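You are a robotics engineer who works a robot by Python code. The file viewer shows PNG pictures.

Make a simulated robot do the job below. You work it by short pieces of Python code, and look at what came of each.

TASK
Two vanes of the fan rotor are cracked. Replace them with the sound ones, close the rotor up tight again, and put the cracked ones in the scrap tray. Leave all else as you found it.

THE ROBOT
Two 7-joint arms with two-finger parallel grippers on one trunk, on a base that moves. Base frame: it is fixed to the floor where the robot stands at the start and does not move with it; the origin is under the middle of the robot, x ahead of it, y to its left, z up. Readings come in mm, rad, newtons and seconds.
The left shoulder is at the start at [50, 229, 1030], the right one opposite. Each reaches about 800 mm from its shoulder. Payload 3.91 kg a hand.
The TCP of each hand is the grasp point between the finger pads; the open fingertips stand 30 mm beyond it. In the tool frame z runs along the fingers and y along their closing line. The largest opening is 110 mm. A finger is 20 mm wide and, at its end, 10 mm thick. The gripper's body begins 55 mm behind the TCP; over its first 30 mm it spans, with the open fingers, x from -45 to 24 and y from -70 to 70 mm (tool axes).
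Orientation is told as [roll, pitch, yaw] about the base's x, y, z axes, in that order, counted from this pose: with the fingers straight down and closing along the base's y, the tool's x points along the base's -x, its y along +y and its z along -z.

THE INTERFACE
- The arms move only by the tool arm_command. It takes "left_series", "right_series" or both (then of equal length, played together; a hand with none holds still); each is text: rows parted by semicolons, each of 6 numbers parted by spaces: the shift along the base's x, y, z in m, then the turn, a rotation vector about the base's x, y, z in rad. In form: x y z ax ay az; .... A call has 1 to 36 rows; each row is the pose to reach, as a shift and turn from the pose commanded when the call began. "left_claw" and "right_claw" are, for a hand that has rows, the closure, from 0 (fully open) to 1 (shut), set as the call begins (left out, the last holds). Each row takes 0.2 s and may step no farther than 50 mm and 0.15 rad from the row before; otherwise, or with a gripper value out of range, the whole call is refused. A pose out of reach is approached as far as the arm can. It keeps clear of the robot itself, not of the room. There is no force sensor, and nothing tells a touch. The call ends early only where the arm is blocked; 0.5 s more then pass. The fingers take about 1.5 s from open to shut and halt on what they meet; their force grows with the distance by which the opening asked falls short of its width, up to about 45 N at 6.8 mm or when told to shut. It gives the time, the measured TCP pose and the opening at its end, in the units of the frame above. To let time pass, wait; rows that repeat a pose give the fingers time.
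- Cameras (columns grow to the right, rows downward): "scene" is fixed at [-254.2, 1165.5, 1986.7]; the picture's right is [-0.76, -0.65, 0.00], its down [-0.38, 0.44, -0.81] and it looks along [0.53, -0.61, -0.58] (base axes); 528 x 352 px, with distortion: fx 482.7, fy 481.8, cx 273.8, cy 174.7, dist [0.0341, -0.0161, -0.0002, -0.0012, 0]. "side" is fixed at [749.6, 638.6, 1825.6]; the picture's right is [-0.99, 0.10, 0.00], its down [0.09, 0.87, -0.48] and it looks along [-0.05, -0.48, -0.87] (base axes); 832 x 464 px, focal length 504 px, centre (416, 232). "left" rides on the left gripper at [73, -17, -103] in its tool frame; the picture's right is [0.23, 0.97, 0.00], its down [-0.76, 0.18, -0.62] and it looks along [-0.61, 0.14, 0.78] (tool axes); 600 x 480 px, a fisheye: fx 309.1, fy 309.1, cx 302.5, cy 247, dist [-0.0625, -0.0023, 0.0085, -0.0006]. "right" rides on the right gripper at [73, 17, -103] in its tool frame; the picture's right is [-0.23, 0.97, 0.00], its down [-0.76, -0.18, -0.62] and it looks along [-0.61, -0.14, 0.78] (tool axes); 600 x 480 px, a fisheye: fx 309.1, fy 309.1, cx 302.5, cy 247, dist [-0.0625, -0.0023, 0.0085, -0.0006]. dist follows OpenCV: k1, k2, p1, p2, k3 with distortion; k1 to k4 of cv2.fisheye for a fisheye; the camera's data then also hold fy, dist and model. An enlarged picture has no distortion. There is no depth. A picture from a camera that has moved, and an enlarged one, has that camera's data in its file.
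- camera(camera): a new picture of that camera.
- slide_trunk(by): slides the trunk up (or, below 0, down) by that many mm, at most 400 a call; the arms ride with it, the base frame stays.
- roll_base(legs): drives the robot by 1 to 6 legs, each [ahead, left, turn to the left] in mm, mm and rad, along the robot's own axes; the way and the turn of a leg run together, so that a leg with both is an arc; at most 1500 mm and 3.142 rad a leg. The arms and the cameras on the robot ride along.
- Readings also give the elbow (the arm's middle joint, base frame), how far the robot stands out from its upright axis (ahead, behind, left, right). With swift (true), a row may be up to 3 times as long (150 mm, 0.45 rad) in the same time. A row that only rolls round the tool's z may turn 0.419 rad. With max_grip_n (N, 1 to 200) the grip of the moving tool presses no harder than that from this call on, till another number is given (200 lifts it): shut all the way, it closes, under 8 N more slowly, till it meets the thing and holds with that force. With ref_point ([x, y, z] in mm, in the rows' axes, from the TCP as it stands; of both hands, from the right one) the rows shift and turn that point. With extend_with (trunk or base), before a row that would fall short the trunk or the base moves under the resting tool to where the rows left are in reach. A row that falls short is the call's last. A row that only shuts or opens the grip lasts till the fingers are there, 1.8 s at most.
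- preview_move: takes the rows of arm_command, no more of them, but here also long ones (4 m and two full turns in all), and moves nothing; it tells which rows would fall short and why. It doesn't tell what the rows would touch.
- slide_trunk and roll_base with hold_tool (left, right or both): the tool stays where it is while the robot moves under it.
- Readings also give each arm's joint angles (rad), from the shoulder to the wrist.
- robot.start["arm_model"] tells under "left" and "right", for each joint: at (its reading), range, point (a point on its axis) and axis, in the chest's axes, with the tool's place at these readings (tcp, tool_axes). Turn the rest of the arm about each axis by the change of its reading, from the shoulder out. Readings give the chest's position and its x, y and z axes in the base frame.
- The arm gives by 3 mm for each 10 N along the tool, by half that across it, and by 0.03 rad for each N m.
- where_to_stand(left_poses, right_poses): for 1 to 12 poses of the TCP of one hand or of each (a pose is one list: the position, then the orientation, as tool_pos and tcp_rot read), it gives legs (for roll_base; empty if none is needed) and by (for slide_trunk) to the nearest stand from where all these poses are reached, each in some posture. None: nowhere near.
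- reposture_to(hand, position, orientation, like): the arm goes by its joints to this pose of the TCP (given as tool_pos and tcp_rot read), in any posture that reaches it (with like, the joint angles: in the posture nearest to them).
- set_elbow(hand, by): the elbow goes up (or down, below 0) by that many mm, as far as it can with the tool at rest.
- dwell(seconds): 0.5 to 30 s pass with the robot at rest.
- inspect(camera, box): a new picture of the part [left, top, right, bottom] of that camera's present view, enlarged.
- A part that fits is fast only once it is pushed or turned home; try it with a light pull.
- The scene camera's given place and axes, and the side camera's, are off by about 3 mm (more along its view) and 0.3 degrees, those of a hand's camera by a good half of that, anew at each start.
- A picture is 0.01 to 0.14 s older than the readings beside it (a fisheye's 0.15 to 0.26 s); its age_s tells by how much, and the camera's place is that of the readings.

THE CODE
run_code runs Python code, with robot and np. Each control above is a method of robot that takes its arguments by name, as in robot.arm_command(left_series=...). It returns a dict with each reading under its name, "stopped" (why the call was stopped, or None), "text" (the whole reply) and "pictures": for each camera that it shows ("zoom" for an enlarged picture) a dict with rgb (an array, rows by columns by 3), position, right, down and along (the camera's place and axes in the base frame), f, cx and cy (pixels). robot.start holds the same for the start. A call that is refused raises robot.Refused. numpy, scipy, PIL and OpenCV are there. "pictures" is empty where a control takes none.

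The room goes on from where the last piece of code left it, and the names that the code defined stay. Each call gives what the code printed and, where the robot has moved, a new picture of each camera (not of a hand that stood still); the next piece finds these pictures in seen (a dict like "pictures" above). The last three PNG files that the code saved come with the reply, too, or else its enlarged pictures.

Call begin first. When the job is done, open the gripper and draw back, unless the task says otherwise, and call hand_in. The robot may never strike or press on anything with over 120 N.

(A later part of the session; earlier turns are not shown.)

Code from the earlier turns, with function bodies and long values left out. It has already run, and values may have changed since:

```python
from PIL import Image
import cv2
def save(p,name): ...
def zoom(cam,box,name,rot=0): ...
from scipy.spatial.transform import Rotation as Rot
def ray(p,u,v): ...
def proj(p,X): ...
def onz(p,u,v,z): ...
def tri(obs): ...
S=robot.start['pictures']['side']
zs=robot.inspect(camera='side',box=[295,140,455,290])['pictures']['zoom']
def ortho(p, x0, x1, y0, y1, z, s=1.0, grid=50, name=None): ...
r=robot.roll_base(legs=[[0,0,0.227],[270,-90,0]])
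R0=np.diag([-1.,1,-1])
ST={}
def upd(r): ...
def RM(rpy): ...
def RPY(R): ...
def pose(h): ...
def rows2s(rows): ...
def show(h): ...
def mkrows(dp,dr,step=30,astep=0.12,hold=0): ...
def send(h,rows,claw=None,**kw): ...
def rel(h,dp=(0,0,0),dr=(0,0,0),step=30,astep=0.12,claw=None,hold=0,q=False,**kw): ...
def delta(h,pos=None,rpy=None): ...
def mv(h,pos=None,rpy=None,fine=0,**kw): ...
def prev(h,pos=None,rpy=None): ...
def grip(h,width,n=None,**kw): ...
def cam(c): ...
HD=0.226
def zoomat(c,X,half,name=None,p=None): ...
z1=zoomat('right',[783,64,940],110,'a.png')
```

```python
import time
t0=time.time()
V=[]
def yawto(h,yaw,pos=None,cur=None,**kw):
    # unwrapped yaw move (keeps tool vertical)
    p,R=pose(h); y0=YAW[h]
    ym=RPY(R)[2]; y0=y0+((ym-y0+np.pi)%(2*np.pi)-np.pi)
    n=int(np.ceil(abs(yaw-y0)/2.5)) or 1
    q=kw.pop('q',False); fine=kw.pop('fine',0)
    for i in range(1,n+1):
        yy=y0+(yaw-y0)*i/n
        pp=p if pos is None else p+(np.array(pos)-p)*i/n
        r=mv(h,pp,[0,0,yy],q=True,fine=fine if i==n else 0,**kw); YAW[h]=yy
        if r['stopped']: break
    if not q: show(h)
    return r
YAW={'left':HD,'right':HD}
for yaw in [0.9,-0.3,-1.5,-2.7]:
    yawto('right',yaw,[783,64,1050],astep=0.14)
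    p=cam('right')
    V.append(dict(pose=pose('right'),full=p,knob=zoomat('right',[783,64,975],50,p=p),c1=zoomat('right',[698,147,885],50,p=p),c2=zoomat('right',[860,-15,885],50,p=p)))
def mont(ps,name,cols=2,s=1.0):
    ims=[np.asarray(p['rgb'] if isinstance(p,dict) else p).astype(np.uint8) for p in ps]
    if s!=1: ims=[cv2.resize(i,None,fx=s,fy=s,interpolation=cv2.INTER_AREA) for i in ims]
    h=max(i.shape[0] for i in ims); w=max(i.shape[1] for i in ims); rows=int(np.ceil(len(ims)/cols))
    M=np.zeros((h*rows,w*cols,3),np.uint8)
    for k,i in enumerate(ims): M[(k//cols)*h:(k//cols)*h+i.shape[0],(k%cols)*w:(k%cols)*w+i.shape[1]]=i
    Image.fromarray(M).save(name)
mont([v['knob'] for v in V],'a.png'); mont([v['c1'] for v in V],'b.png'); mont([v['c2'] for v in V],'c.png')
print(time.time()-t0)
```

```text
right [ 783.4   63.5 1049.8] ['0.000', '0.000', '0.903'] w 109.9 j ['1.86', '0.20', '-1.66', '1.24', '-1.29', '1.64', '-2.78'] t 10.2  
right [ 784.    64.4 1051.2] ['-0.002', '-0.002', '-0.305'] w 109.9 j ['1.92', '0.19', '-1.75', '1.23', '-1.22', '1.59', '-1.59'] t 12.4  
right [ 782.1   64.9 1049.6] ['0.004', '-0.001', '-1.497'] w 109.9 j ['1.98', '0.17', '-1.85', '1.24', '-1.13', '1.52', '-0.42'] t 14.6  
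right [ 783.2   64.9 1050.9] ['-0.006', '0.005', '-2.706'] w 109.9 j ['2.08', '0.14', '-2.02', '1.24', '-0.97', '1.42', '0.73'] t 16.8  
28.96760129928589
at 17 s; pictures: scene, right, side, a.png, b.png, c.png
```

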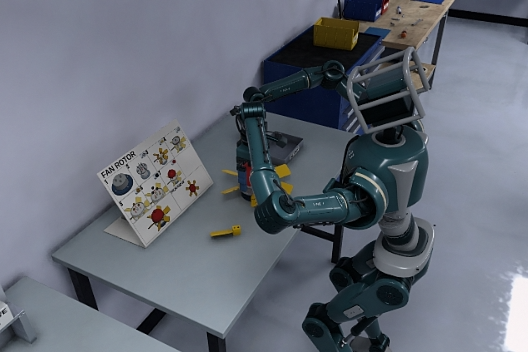

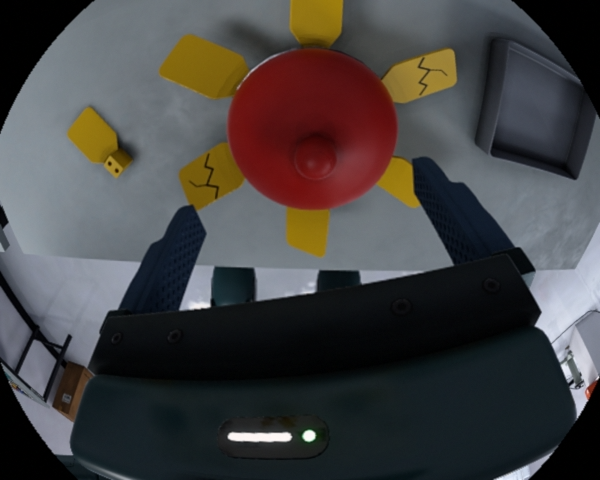

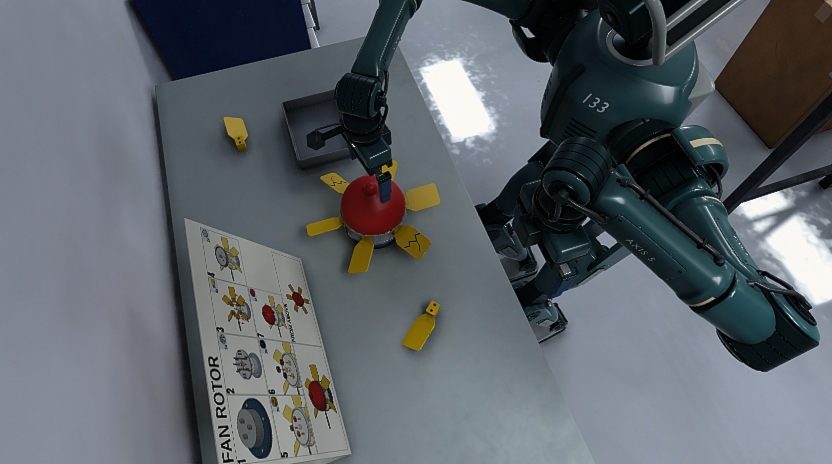

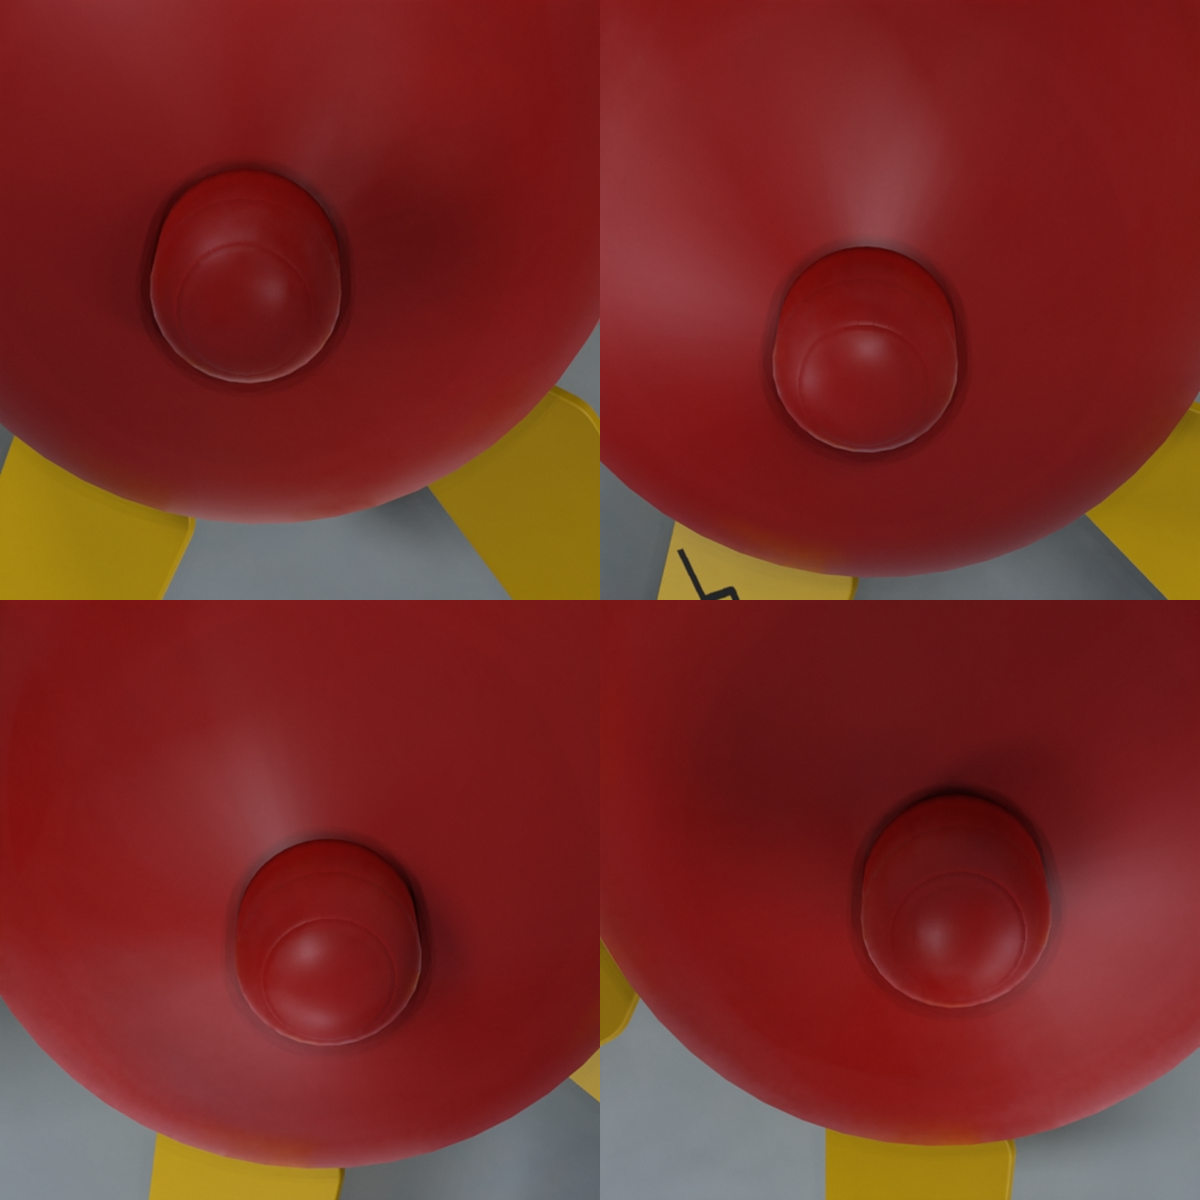

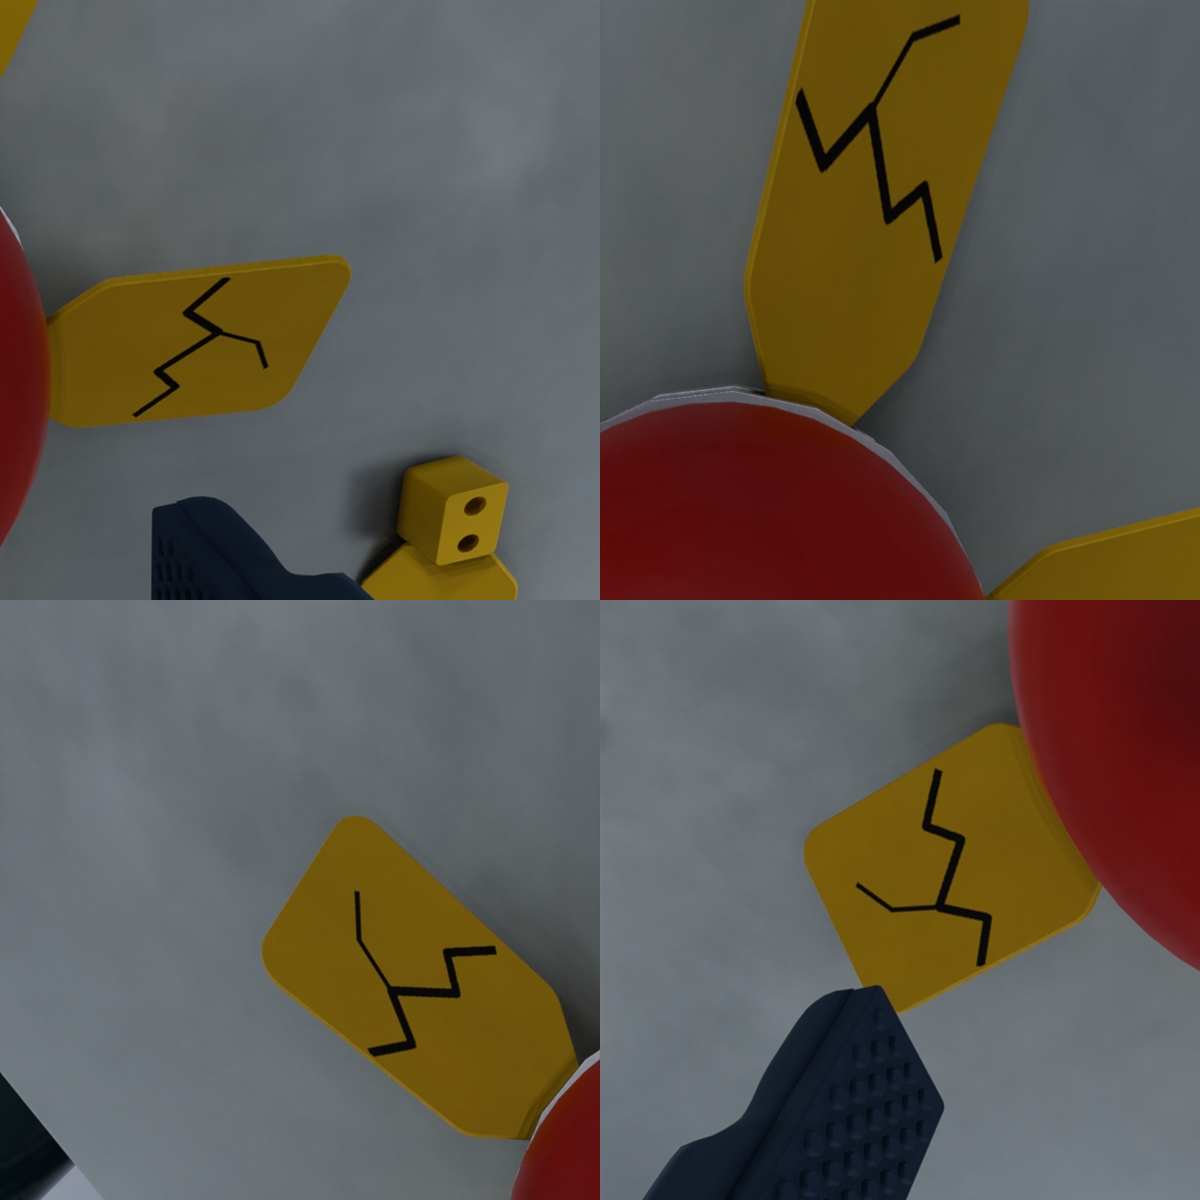

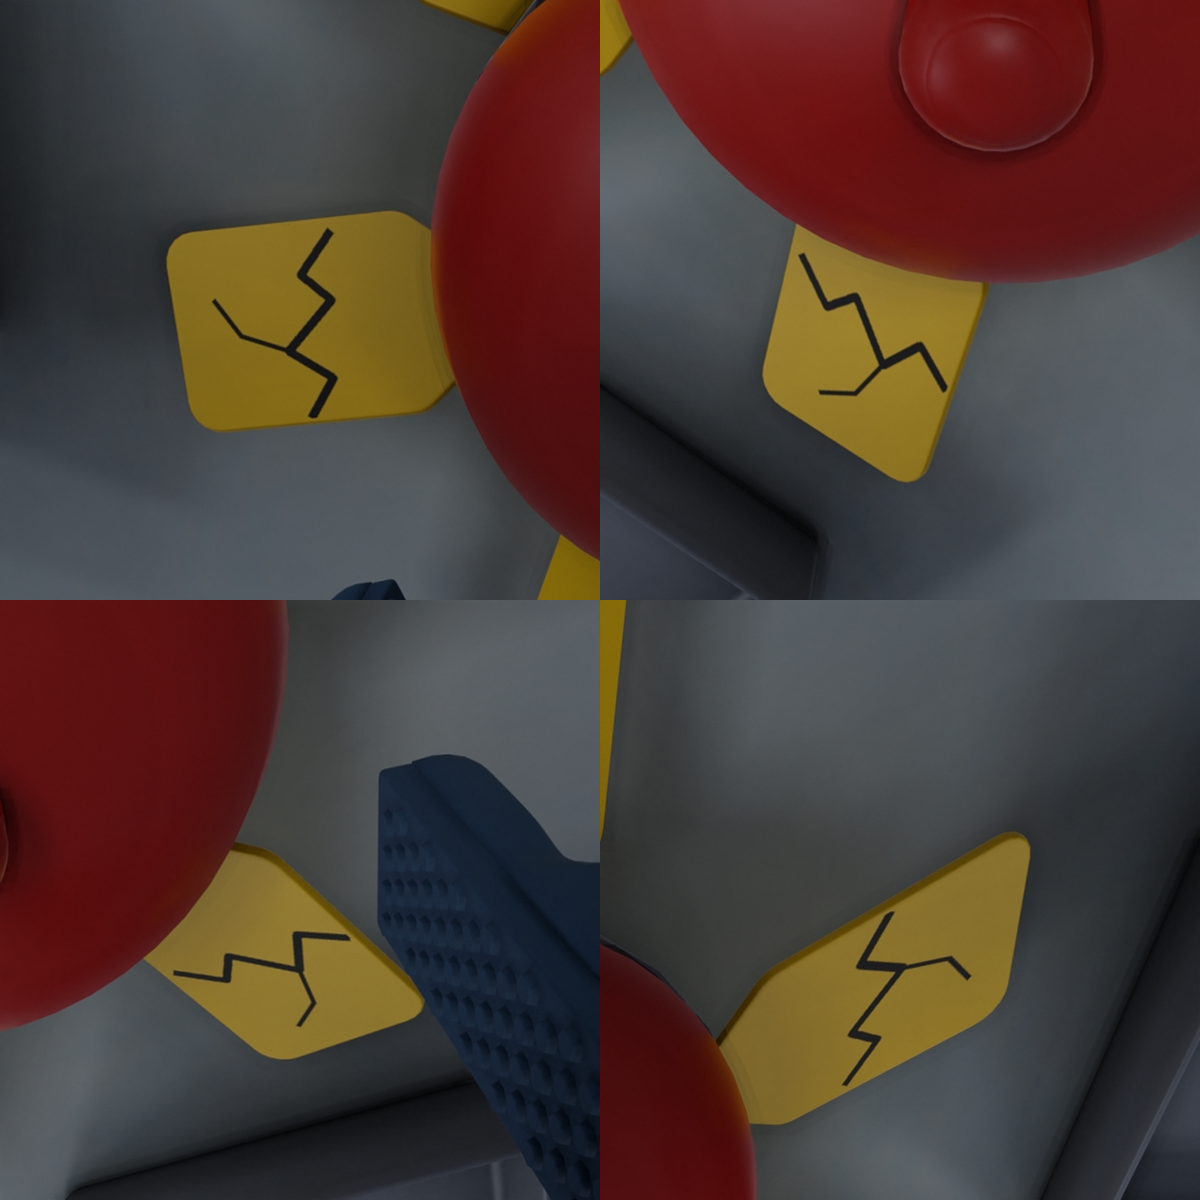

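```python
from scipy.optimize import least_squares
c1=[[(228,279),(187,313),(220,332),(157,372),(177,385),(135,415),(258,343),(266,367)],
[(199,91),(224,166),(273,108),(289,219),(324,186),(339,261),(313,37),(359,19)],
[(370,452),(413,445),(392,391),(457,393),(448,353),(495,350),(359,339),(357,292)],
[(380,365),(387,318),(340,306),(362,239),(326,226),(338,171),(292,310),(257,285)]]
c2=[[(314,416),(334,378),(290,351),(332,299),(302,275),(330,231),(242,336),(214,300)],
[(345,390),(321,346),(283,365),(256,297),(228,306),(202,255),(256,393),(220,392)],
[(349,338),(298,335),(300,370),(229,357),(226,379),(174,373),(314,402),(299,426)],
[(291,313),(261,365),(303,367),(252,433),(278,440),(245,484),(350,359),(370,378)]]
kn=[(245,312),(265,388),(329,380),(358,337)]
OBS=[] # (viewid, pic, name, u, v)
for i,v in enumerate(V):
    for k in range(8):
        OBS.append((i,v['c1'],'c1_%d'%k,*c1[i][k])); OBS.append((i,v['c2'],'c2_%d'%k,*c2[i][k]))
    OBS.append((i,v['knob'],'knob',*kn[i]))
def corr(p,x):
    A=np.stack([p['right'],p['down'],p['along']],1).astype(float)
    q=dict(p); q['position']=np.array(p['position'])+A@x[:3]
    B=A@Rot.from_rotvec(x[3:6]).as_matrix(); q['right'],q['down'],q['along']=B[:,0],B[:,1],B[:,2]
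    return q
def BA(OBS,sp=0.4,sr=0.001,x0=None):
    names=sorted(set(o[2] for o in OBS)); views=sorted(set(o[0] for o in OBS))
    P0=np.array([tri([(o[1],o[3],o[4]) for o in OBS if o[2]==n])[0] for n in names])
    nv=len(views)
    def f(x):
        P=x[6+6*nv:].reshape(-1,3); res=[x[:3]/1.5,x[3:6]/0.003]
        E=x[6:6+6*nv].reshape(-1,6); res+= [(E[:,:3]/sp).ravel(),(E[:,3:]/sr).ravel()]
        cache={}
        for o in OBS:
            key=id(o[1])
            if key not in cache: cache[key]=corr(o[1],x[:6]+E[views.index(o[0])])
            res.append((proj(cache[key],P[names.index(o[2])])[0]-np.array(o[3:5]))/(1.5 if o[2]!='knob' else 3))
        return np.concatenate(res)
    s=least_squares(f,np.r_[np.zeros(6+6*nv),P0.ravel()],x_scale='jac')
    cov=np.linalg.inv(s.jac.T@s.jac); sd=np.sqrt(np.diag(cov))
    x=s.x; print('cam',x[:3].round(2).tolist(),(x[3:6]*1000).round(2).tolist(),'sd',sd[:3].round(2).tolist(),(sd[3:6]*1000).round(2).tolist(),'rms',np.sqrt(np.mean(s.fun[6+6*nv:]**2)))
    E=x[6:6+6*nv].reshape(-1,6)
    for v,e in zip(views,E): print(' view',v,e[:3].round(2).tolist(),(e[3:]*1000).round(1).tolist())
    return x[:6],dict(zip(names,x[6+6*nv:].reshape(-1,3)))
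for n in ['c1_2','c2_2','knob']: print(n,tri([(o[1],o[3],o[4]) for o in OBS if o[2]==n]))
CR,PT=BA(OBS)
for n,v in PT.items(): print(n,v)
for v in V:
    p,R=v['pose']; print(R.T@(v['full']['position']-p), R.T@(v['knob']['position']-p),(R.T@v['full']['along']).round(4).tolist())
```

```text
c1_2 (array([697.7, 146.5, 872.1]), [2.86, 2.83, 0.45, 3.47])
c2_2 (array([867.2, -26.9, 892. ]), [1.02, 0.84, 1.77, 3.12])
knob (array([785.5,  56.4, 980.7]), [0.86, 1.07, 0.9, 0.77])
cam [-0.76, 4.93, 3.81] [-24.16, 3.13, 3.0] sd [0.44, 1.47, 1.48] [2.33, 2.15, 2.5] rms 1.0980636780373316
 view 0 [-0.78, 0.86, 0.96] [-2.3, -4.4, 4.8]
 view 1 [-0.03, 0.68, -3.33] [0.3, 0.4, -0.9]
 view 2 [0.2, 1.27, -1.08] [-1.4, -0.9, 1.9]
 view 3 [0.56, -2.46, 3.72] [0.7, 5.3, -5.4]
c1_0 [704.2 122.2 925.6]
c1_1 [714.3 121.8 922.9]
c1_2 [711.9 133.  918.1]
c1_3 [726.7 129.9 914.8]
c1_4 [725.9 138.  910.8]
c1_5 [737.3 136.6 908.4]
c1_6 [707.7 143.4 916.1]
c1_7 [709.5 151.9 911.8]
c2_0 [861.4  -2.6 943.3]
c2_1 [852.7  -2.7 939.3]
c2_2 [854.2 -12.5 936.9]
c2_3 [841.1 -10.4 931.5]
c2_4 [841.2 -17.4 929.5]
c2_5 [831.1 -16.8 925.1]
c2_6 [857.6 -21.6 936.3]
c2_7 [855.7 -29.3 933.2]
knob [ 786.    56.8 1005.1]
[  74.4   17.8 -103.2] [  74.4   17.8 -103.2] [-0.6079, -0.1415, 0.7814]
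[  72.1   16.6 -102.4] [  72.1   16.6 -102.4] [-0.6075, -0.1412, 0.7816]
[  72.7   18.3 -102.7] [  72.7   18.3 -102.7] [-0.606, -0.1422, 0.7826]
[  71.9   17.2 -102.7] [  71.9   17.2 -102.7] [-0.6084, -0.1411, 0.781]
at 17 s; pictures: none, as the robot has not moved
```

```python
def warp(src,dst):
    H,W=np.asarray(dst['rgb']).shape[:2]
    u,v=np.meshgrid(np.arange(W),np.arange(H))
    d=((u-dst['cx'])/dst['f'])[...,None]*dst['right']+((v-dst['cy'])/dst['f'])[...,None]*dst['down']+dst['along']
    uv=proj(src,src['position']+d.reshape(-1,3)*100).astype(np.float32)
    return cv2.remap(np.asarray(src['rgb']).astype(np.uint8),uv[:,0].reshape(H,W),uv[:,1].reshape(H,W),cv2.INTER_CUBIC)
mont([cv2.addWeighted(warp(v['full'],v['c1']),0.5,np.asarray(v['c1']['rgb']).astype(np.uint8),0.5,0) for v in V],'a.png')
for v in V:
    for k in ['full','c1','c2']: print(k,{a:(np.round(b,4).tolist()) for a,b in v[k].items() if a not in('rgb','model','dist')})
for n in ['c1_2','c2_2','c1_5','c2_5','knob']:
    X,_=tri([(o[1],o[3],o[4]) for o in OBS if o[2]==n])
    print(n,X,[ (proj(o[1],X)[0]-o[3:5]).round(1).tolist() for o in OBS if o[2]==n])
```

```text
full {'position': [723.4, 16.1, 1153.0], 'right': [-0.6246, 0.781, -0.0002], 'down': [0.6102, 0.4881, 0.6241], 'along': [0.4876, 0.3897, -0.7814], 'f': 309.1, 'cx': 302.5, 'cy': 247.0, 'fy': 309.1, 'age_s': 0.231}
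c1 {'position': [723.4, 16.1, 1153.0], 'right': [-0.6246, 0.781, -0.0002], 'down': [0.6102, 0.4881, 0.6241], 'along': [0.4876, 0.3897, -0.7814], 'f': 902.5, 'cx': -196.9, 'cy': 789.1, 'age_s': 0.231}
c2 {'position': [723.4, 16.1, 1153.0], 'right': [-0.6246, 0.781, -0.0002], 'down': [0.6102, 0.4881, 0.6241], 'along': [0.4876, 0.3897, -0.7814], 'f': 1018.9, 'cx': 776.9, 'cy': 727.9, 'age_s': 0.231}
full {'position': [720.1, 102.1, 1153.4], 'right': [0.5095, 0.8604, -0.0005], 'down': [0.6714, -0.3972, 0.6256], 'along': [0.5381, -0.3191, -0.7801], 'f': 309.1, 'cx': 302.5, 'cy': 247.0, 'fy': 309.1, 'age_s': 0.235}
c1 {'position': [720.1, 102.1, 1153.4], 'right': [0.5095, 0.8604, -0.0005], 'down': [0.6714, -0.3972, 0.6256], 'along': [0.5381, -0.3191, -0.7801], 'f': 922.4, 'cx': 146.8, 'cy': 1084.8, 'age_s': 0.235}
c2 {'position': [720.1, 102.1, 1153.4], 'right': [0.5095, 0.8604, -0.0005], 'down': [0.6714, -0.3972, 0.6256], 'along': [0.5381, -0.3191, -0.7801], 'f': 1409.2, 'cx': 438.0, 'cy': 427.3, 'age_s': 0.235}
full {'position': [794.6, 138.8, 1152.3], 'right': [0.9878, -0.1556, 0.0038], 'down': [-0.1242, -0.7726, 0.6226], 'along': [-0.094, -0.6154, -0.7826], 'f': 309.1, 'cx': 302.5, 'cy': 247.0, 'fy': 309.1, 'age_s': 0.222}
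c1 {'position': [794.6, 138.8, 1152.3], 'right': [0.9878, -0.1556, 0.0038], 'down': [-0.1242, -0.7726, 0.6226], 'along': [-0.094, -0.6154, -0.7826], 'f': 765.7, 'cx': 726.1, 'cy': 966.5, 'age_s': 0.222}
c2 {'position': [794.6, 138.8, 1152.3], 'right': [0.9878, -0.1556, 0.0038], 'down': [-0.1242, -0.7726, 0.6226], 'along': [-0.094, -0.6154, -0.7826], 'f': 1234.4, 'cx': -98.4, 'cy': 554.9, 'age_s': 0.222}
full {'position': [855.4, 78.9, 1153.9], 'right': [0.2044, -0.9788, -0.0055], 'down': [-0.766, -0.1635, 0.6217], 'along': [-0.6095, -0.1229, -0.7832], 'f': 309.1, 'cx': 302.5, 'cy': 247.0, 'fy': 309.1, 'age_s': 0.209}
c1 {'position': [855.4, 78.9, 1153.9], 'right': [0.2044, -0.9788, -0.0055], 'down': [-0.766, -0.1635, 0.6217], 'along': [-0.6095, -0.1229, -0.7832], 'f': 1198.0, 'cx': 730.4, 'cy': 560.2, 'age_s': 0.209}
c2 {'position': [855.4, 78.9, 1153.9], 'right': [0.2044, -0.9788, -0.0055], 'down': [-0.766, -0.1635, 0.6217], 'along': [-0.6095, -0.1229, -0.7832], 'f': 828.5, 'cx': -130.3, 'cy': 968.9, 'age_s': 0.209}
c1_2 [697.7 146.5 872.1] [[-3.8, 11.2], [2.4, -19.6], [-1.5, -1.0], [14.2, 0.2]]
c2_2 [867.2 -26.9 892. ] [[-1.6, -4.1], [-1.4, 3.4], [0.0, 7.2], [-11.4, -5.0]]
c1_5 [727.6 151.1 859.2] [[-5.0, 9.3], [3.2, -16.7], [-1.4, -0.2], [11.9, 1.3]]
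c2_5 [839.7 -32.  877.6] [[3.5, -3.6], [-1.4, 2.0], [1.6, 7.4], [-5.7, -4.9]]
knob [785.5  56.4 980.7] [[0.9, 6.8], [-2.8, -7.4], [-1.2, 6.4], [0.8, -5.8]]
at 17 s; pictures: a.png
```

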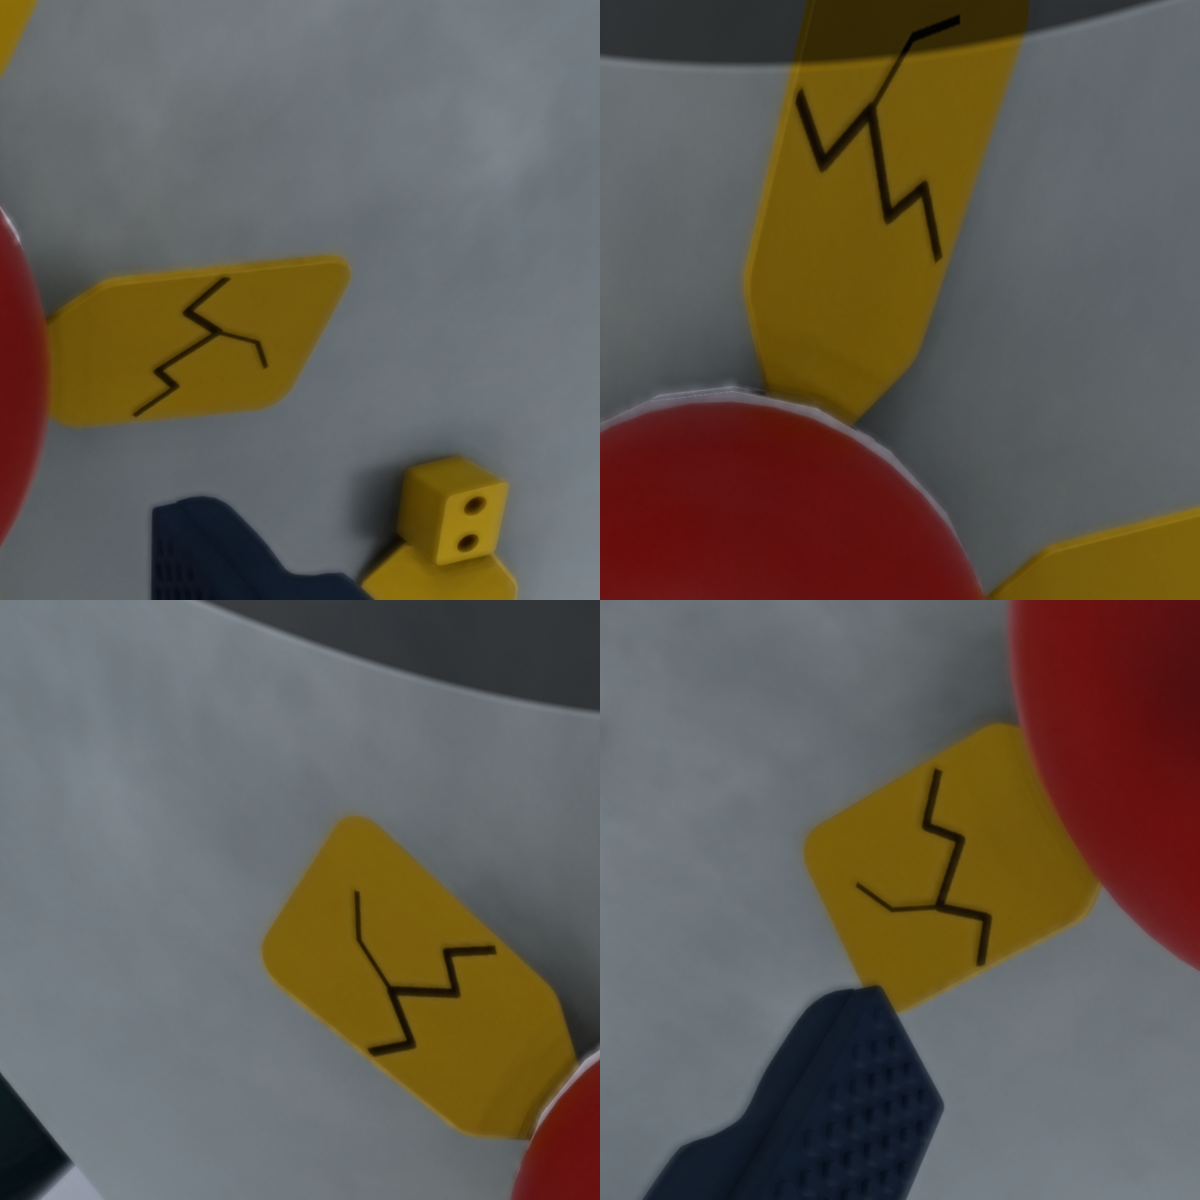

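```python
def darkc(z):
    a=np.asarray(z['rgb']).astype(float); m=(a[...,0]<45)&(a[...,2]<30)
    n,l,st,c=cv2.connectedComponentsWithStats(m.astype(np.uint8)); k=1+np.argmax(st[1:,4]); return c[k],st[k]
print(darkc(V[3]['c2']))
for i in range(3):
    upd(robot.dwell(seconds=1)); show('right')
    p=cam('right'); z=zoomat('right',[860,-15,885],50,p=p)
    c,s=darkc(z); print(c,s,z['position'],np.round(z['along'],4).tolist(),z['cx'],z['cy'],z['age_s'],onz(z,*c,888))
print(onz(V[3]['c2'],*darkc(V[3]['c2'])[0],888))
save(z,'a.png')
```

```text
(array([545. , 373.8]), array([ 440,  225,  160,  375, 7584], dtype=int32))
right [ 783.2   64.9 1050.8] ['-0.004', '0.004', '-2.702'] w 109.9 j ['2.08', '0.14', '-2.02', '1.24', '-0.97', '1.42', '0.73'] t 17.8  
[548.  346.2] [ 453  187  147  399 7348] [ 856.6   79.5 1152.2] [-0.6078, -0.1271, -0.7838] -133.8 967.6 0.21 [883.8 -89.5 888. ]
right [ 783.2   64.8 1050.8] ['-0.004', '0.004', '-2.702'] w 109.9 j ['2.08', '0.14', '-2.02', '1.24', '-0.97', '1.42', '0.73'] t 18.8  
[549.7 340.4] [ 453  188  147  397 6445] [ 856.7   79.4 1152.3] [-0.6078, -0.127, -0.7839] -133.8 967.6 0.212 [885.  -89.2 888. ]
right [ 783.2   64.9 1050.8] ['-0.004', '0.004', '-2.702'] w 109.9 j ['2.08', '0.14', '-2.02', '1.24', '-0.97', '1.42', '0.73'] t 19.8  
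[549.1 342.5] [ 452  186  148  400 6929] [ 856.7   79.5 1152.3] [-0.6078, -0.1271, -0.7838] -133.8 967.6 0.214 [884.6 -89.3 888. ]
[878.5 -94.2 888. ]
at 20 s; pictures: scene, side, a.png
```

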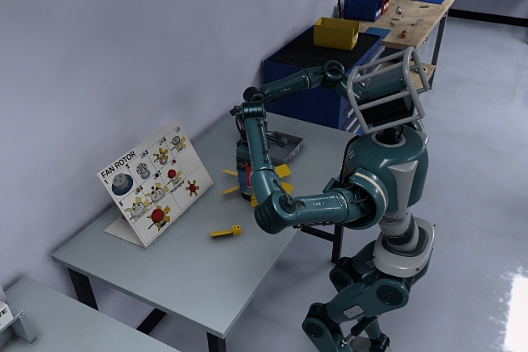

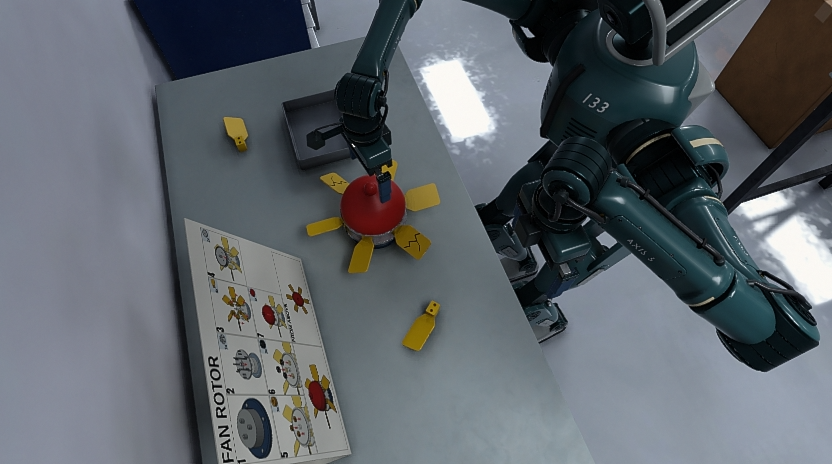

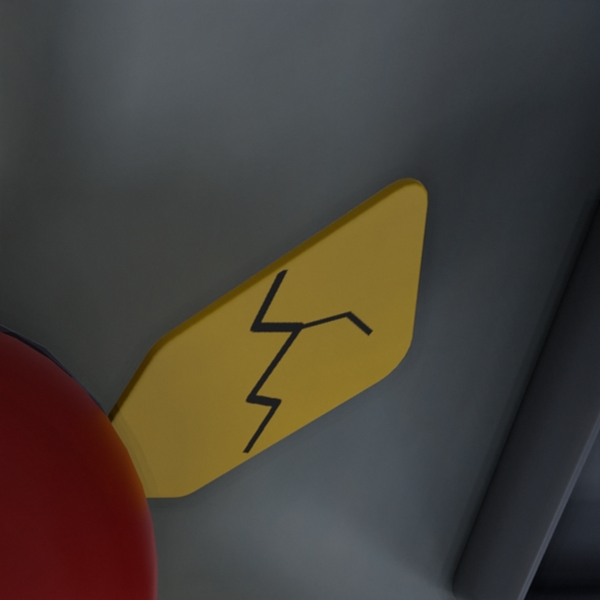

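```python
print(z['f'],V[3]['c2']['f'])
print(onz(z,299,327,888),onz(V[3]['c2'],303,367,888))
mont([V[3]['full'],p,V[3]['c2'],z],'a.png')
zs2=robot.inspect(camera='side',box=[295,140,455,290])['pictures']['zoom']
mont([zs,zs2],'b.png',cols=1)
print(tri([(zs,288,130),(z,299,327)]),tri([(zs,288,130),(V[3]['c2'],303,367)]))
```

```text
840.9 828.5
[874.3 -26.2 888. ] [867. -32. 888.]
(array([871. , -29.9, 880.5]), [3.82, 3.82]) (array([868.5, -40.8, 866.4]), [0.57, 0.57])
at 20 s; pictures: a.png, b.png
```

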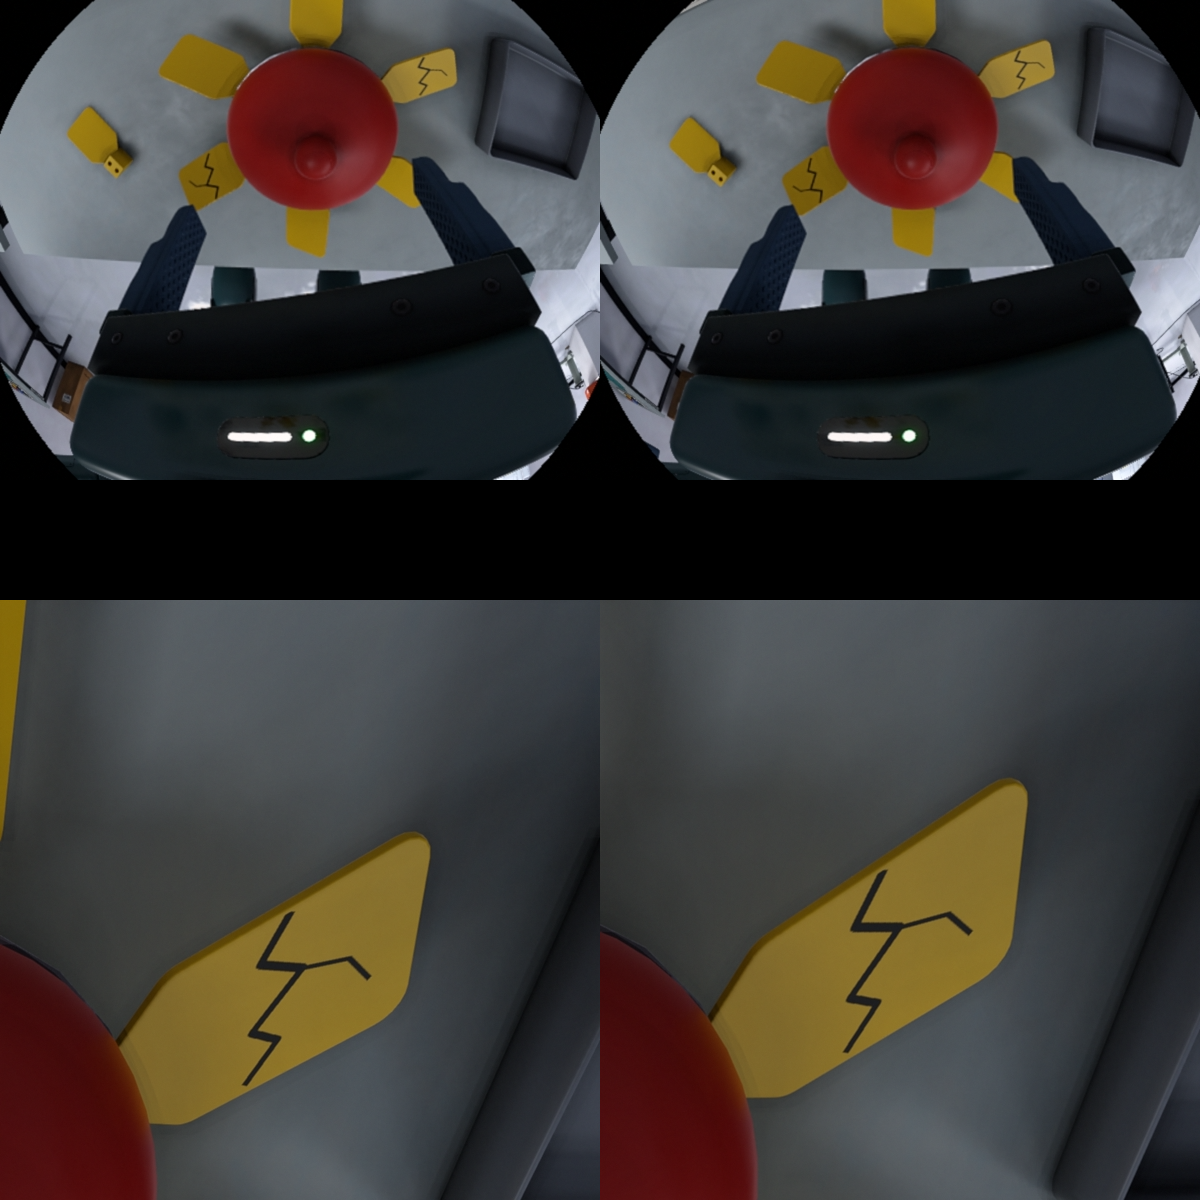

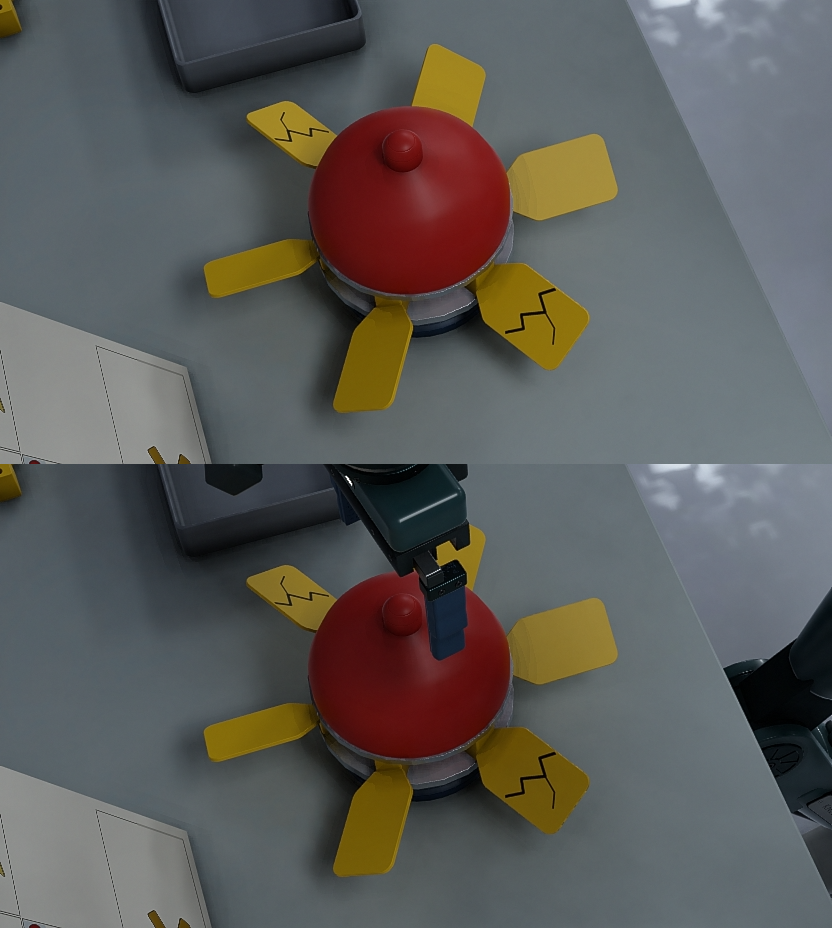

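```python
def settle(s=0.7): return upd(robot.dwell(seconds=s))
def look(h,pts,half=50):
    settle(); p=cam(h); d=dict(pose=pose(h),full=p,j=list(ST[h+'_joint angles']))
    for k,X in pts.items():
        u,v=proj(p,X)[0]
        if 40<u<560 and 25<v<300: d[k]=zoomat(h,X,half,p=p)
    return d
PTS={'c1':[705,145,882],'c2':[862,-28,882],'knob':[785,56,978]}
V=[look('right',PTS)]
plan=[([785,56,1040],[0,0,-3.8]),([800,30,1110],[0,0,-3.2]),([785,56,1040],[0,0,-2.1]),([760,80,1040],[0,0,-1.4]),([785,56,1110],[0,0,-0.9]),([760,56,1040],[0,0,-0.1]),([785,56,1040],[0,0,0.8])]
for pos,rpy in plan:
    yawto('right',rpy[2],pos,astep=0.14); V.append(look('right',PTS))
for v in V:
    p,R=v['pose']; print(R.T@(v['full']['position']-p),(R.T@v['full']['along']).round(4).tolist(),(R.T@v['full']['right']).round(4).tolist(),list(v.keys()))
mont([v['knob'] for v in V],'a.png',4,0.5); mont([v['c1'] for v in V if 'c1' in v],'b.png',4,0.5); mont([v['c2'] for v in V if 'c2' in v],'c.png',4,0.5)
```

```text
right [ 785.3   55.  1039.8] ['-0.001', '-0.002', '2.482'] w 109.9 j ['2.16', '0.11', '-2.19', '1.27', '-0.82', '1.31', '1.75'] t 22.4  
right [ 801.    30.4 1109.4] ['0.001', '0.003', '3.084'] w 109.9 j ['2.19', '0.18', '-2.06', '1.16', '-0.89', '1.53', '1.10'] t 24.6  
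right [ 783.2   56.4 1038.5] ['0.002', '-0.004', '-2.098'] w 109.9 j ['2.02', '0.18', '-1.94', '1.27', '-1.07', '1.45', '0.15'] t 27.3  
right [ 760.9   79.3 1040.7] ['0.003', '-0.003', '-1.392'] w 109.9 j ['1.97', '0.15', '-1.84', '1.30', '-1.14', '1.50', '-0.45'] t 29.5  
right [ 785.    56.1 1111.1] ['0.001', '0.007', '-0.896'] w 109.9 j ['2.03', '0.17', '-1.75', '1.14', '-1.11', '1.67', '-1.07'] t 31.5  
right [ 759.3   56.6 1041.2] ['0.000', '0.000', '-0.099'] w 109.9 j ['1.89', '0.25', '-1.71', '1.39', '-1.26', '1.57', '-1.70'] t 33.8  
right [ 786.1   55.7 1037.7] ['-0.002', '-0.001', '0.805'] w 109.9 j ['1.84', '0.23', '-1.66', '1.27', '-1.32', '1.62', '-2.68'] t 36.3  
[  73.1   17.7 -101.3] [-0.6072, -0.1405, 0.782] [-0.2265, 0.974, -0.0008] ['pose', 'full', 'j', 'c1', 'c2', 'knob']
[  73.7   16.9 -101.2] [-0.6076, -0.1405, 0.7817] [-0.2292, 0.9733, -0.0033] ['pose', 'full', 'j', 'c1', 'knob']
[  72.4   18.3 -102. ] [-0.6061, -0.1409, 0.7828] [-0.227, 0.974, -0.0004] ['pose', 'full', 'j', 'c1', 'c2', 'knob']
[  73.2   19.9 -102.9] [-0.6064, -0.144, 0.782] [-0.2276, 0.9738, 0.0028] ['pose', 'full', 'j', 'c1', 'c2', 'knob']
[  72.7   17.3 -101.7] [-0.6072, -0.1415, 0.7818] [-0.228, 0.9737, -0.0009] ['pose', 'full', 'j', 'c1', 'c2', 'knob']
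[  72.    17.9 -101.7] [-0.6089, -0.1414, 0.7806] [-0.2271, 0.9739, -0.0007] ['pose', 'full', 'j', 'c2', 'knob']
[  71.    17.9 -101.3] [-0.6073, -0.1442, 0.7812] [-0.2278, 0.9738, 0.0027] ['pose', 'full', 'j', 'c1', 'c2', 'knob']
[  72.9   17.1 -104.3] [-0.6066, -0.1423, 0.7821] [-0.2286, 0.9736, -0.0] ['pose', 'full', 'j', 'c1', 'c2', 'knob']
at 37 s; pictures: scene, right, side, a.png, b.png, c.png
```

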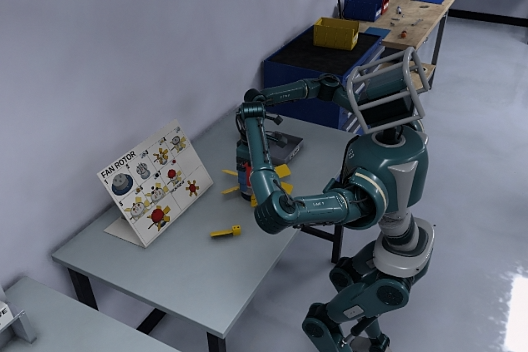

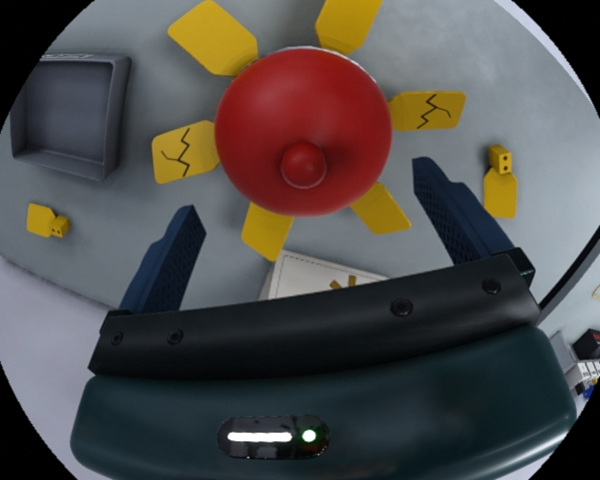

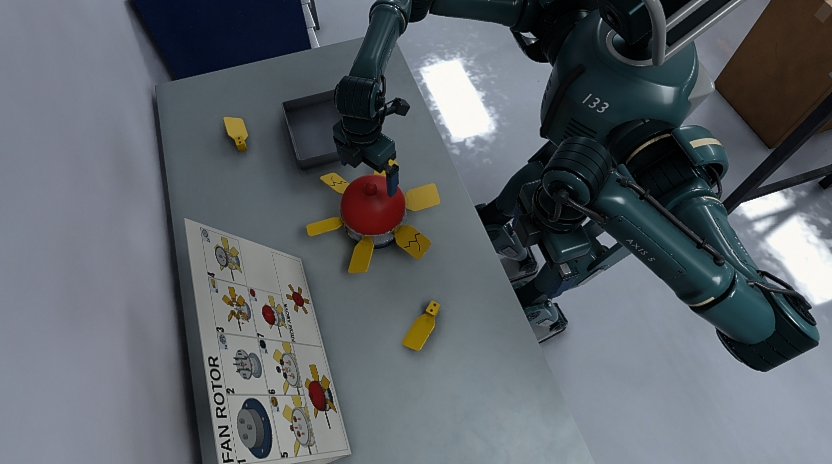

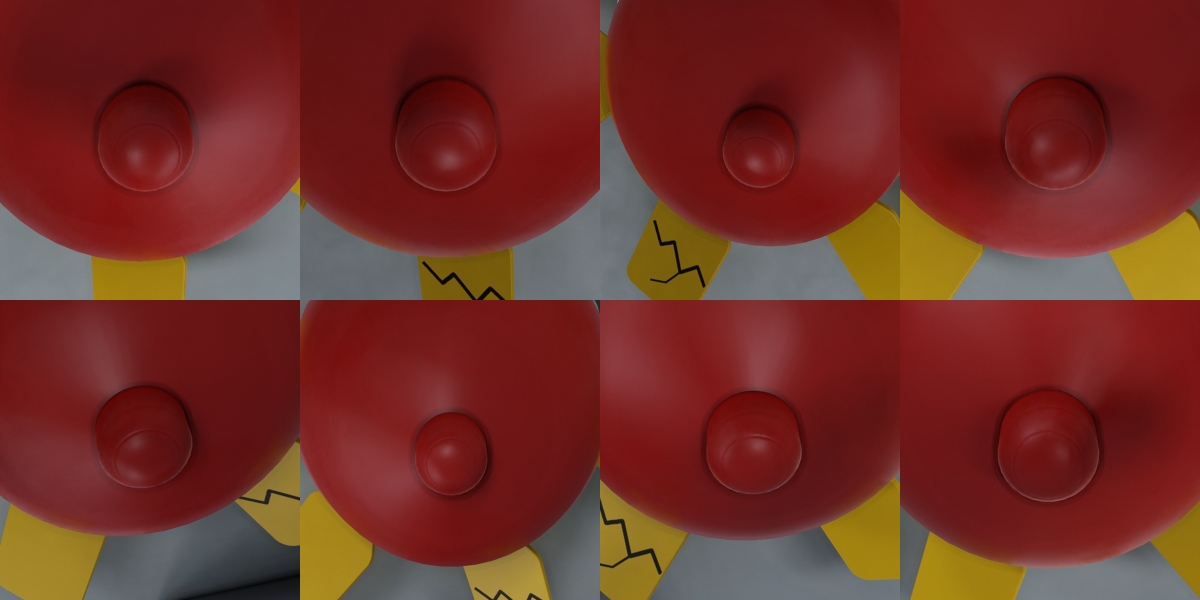

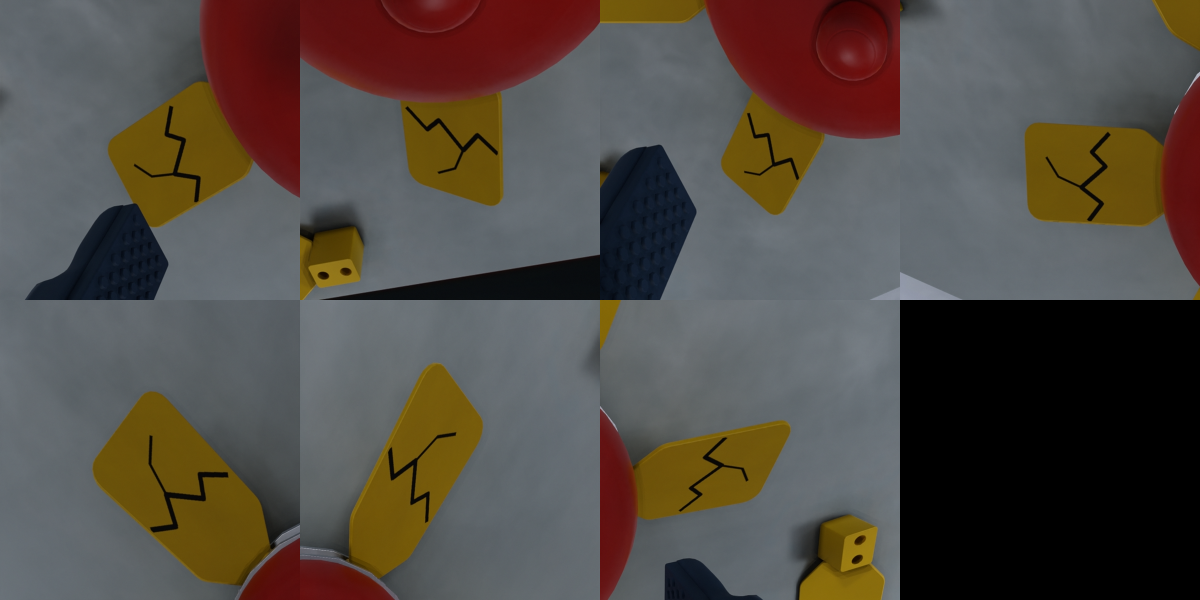

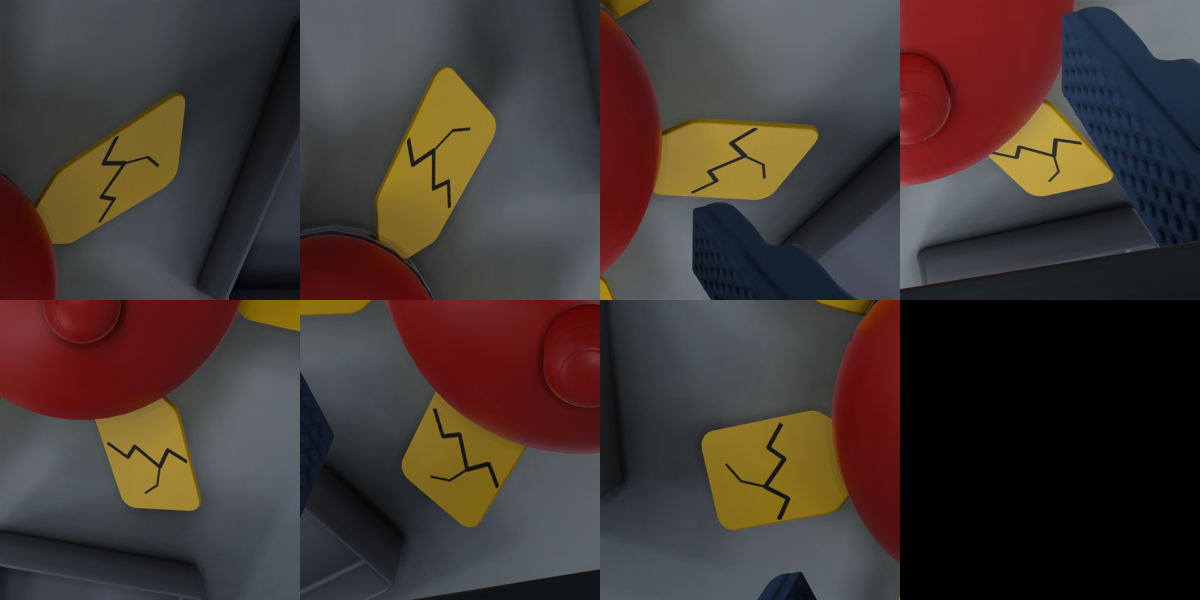

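```python
def crackmask(z):
    a=np.asarray(z['rgb']).astype(float)
    yel=((a[...,0]>a[...,2]*1.8+10)&(a[...,1]>a[...,0]*0.6)).astype(np.uint8)
    n,l,st,c=cv2.connectedComponentsWithStats(cv2.morphologyEx(yel,cv2.MORPH_CLOSE,np.ones((13,13))))
    k=l[300,300] or 1+np.argmax(st[1:,4]); reg=(l==k).astype(np.uint8)
    reg=cv2.erode(reg,np.ones((3,3)))
    med=np.median(a[...,0][reg>0]); m=(reg>0)&(a[...,0]<med*0.62)&(a[...,0]<a[...,2]*3+25)
    n,l,st,c=cv2.connectedComponentsWithStats(m.astype(np.uint8)); k=1+np.argmax(st[1:,4]); return l==k
fk={'c1':{0:(175,174),1:(163,150),2:(173,164),3:(182,187),4:(167,194),5:(115,161),7:(122,165)},
    'c2':{0:(125,163),2:(134,150),3:(146,156),4:(155,156),5:(160,166),6:(166,169),7:(165,186)}}
kn={0:(147,157),1:(146,157),2:(160,163),3:(156,154),4:(144,156),5:(151,167),6:(154,164),7:(148,167)}
OBS=[];ms=[]
for k in fk:
    for i,(u,v) in fk[k].items():
        OBS.append((i,V[i][k],k+'f',2*u+.5,2*v+.5))
        m=crackmask(V[i][k]); ys,xs=np.nonzero(m); ms.append(np.repeat(m[...,None],3,2)*255)
        if not(k=='c2' and i==4): OBS.append((i,V[i][k],k+'c',xs.mean(),ys.mean()))
for i,(u,v) in kn.items(): OBS.append((i,V[i]['knob'],'knob',2*u+.5,2*v+.5))
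mont(ms,'a.png',5,0.4)
for n in ['c1f','c2f','c1c','c2c','knob']: print(n,tri([(o[1],o[3],o[4]) for o in OBS if o[2]==n]))
CR,PT=BA(OBS,sp=0.7,sr=0.0015)
for n,v in PT.items(): print(n,v)
```

```text
Traceback (most recent call last):
  File "code14", line 16, in <module>
    OBS.append((i,V[i][k],k+'f',2*u+.5,2*v+.5))
                  ~~~~^^^
KeyError: 'c1'
at 37 s; pictures: none, as the robot has not moved
```

```python
i1=[i for i,v in enumerate(V) if 'c1' in v]; i2=[i for i,v in enumerate(V) if 'c2' in v]
fk={'c1':dict(zip(i1,fk['c1'].values())),'c2':dict(zip(i2,fk['c2'].values()))}
OBS=[];ms=[]
for k in fk:
    for i,(u,v) in fk[k].items():
        OBS.append((i,V[i][k],k+'f',2*u+.5,2*v+.5))
        m=crackmask(V[i][k]); ys,xs=np.nonzero(m); ms.append(np.repeat(m[...,None],3,2)*255)
        if not(k=='c2' and i==4): OBS.append((i,V[i][k],k+'c',xs.mean(),ys.mean()))
for i,(u,v) in kn.items(): OBS.append((i,V[i]['knob'],'knob',2*u+.5,2*v+.5))
mont(ms,'a.png',5,0.4)
for n in ['c1f','c2f','c1c','c2c','knob']: print(n,tri([(o[1],o[3],o[4]) for o in OBS if o[2]==n]))
CR,PT=BA(OBS,sp=0.7,sr=0.0015)
for n,v in PT.items(): print(n,v)
```

```text
c1f (array([698.6, 142.7, 879.5]), [0.06, 0.31, 0.61, 0.36, 0.21, 0.96, 1.11])
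c2f (array([874.5, -30. , 879.8]), [0.39, 1.13, 1.03, 0.16, 1.25, 0.83, 0.63])
c1c (array([704. , 142.8, 873.5]), [0.53, 0.22, 0.56, 0.61, 0.73, 0.7, 1.46])
c2c (array([869.1, -30.1, 874.6]), [1.11, 1.12, 0.99, 1.56, 1.03, 0.99])
knob (array([786.2,  56.2, 979.3]), [0.31, 0.07, 2.04, 1.12, 1.17, 0.65, 1.17, 0.58])
cam [-0.51, 0.62, 0.53] [-3.02, 0.92, 1.75] sd [0.47, 1.2, 1.32] [2.22, 2.05, 2.45] rms 0.7037437878650397
 view 0 [0.36, 0.28, 0.2] [-0.5, 0.1, 0.8]
 view 1 [0.23, 0.09, 0.07] [0.1, 0.2, 0.1]
 view 2 [-0.61, -0.44, -0.55] [0.4, 0.1, -0.3]
 view 3 [-0.5, 0.38, 0.48] [-0.6, 0.0, -0.1]
 view 4 [0.5, 0.75, -0.47] [0.3, -0.5, -0.4]
 view 5 [0.33, -0.34, -0.41] [-0.1, 0.8, 0.3]
 view 6 [-0.37, -0.21, -0.23] [0.7, -0.2, 0.4]
 view 7 [-0.05, -0.38, 1.02] [-1.0, -0.3, -0.3]
c1c [705.5 140.9 879.6]
c1f [700.2 140.9 885.2]
c2c [867.3 -28.7 880.2]
c2f [872.6 -28.6 885.5]
knob [786.   56.2 982.4]
at 37 s; pictures: a.png
```

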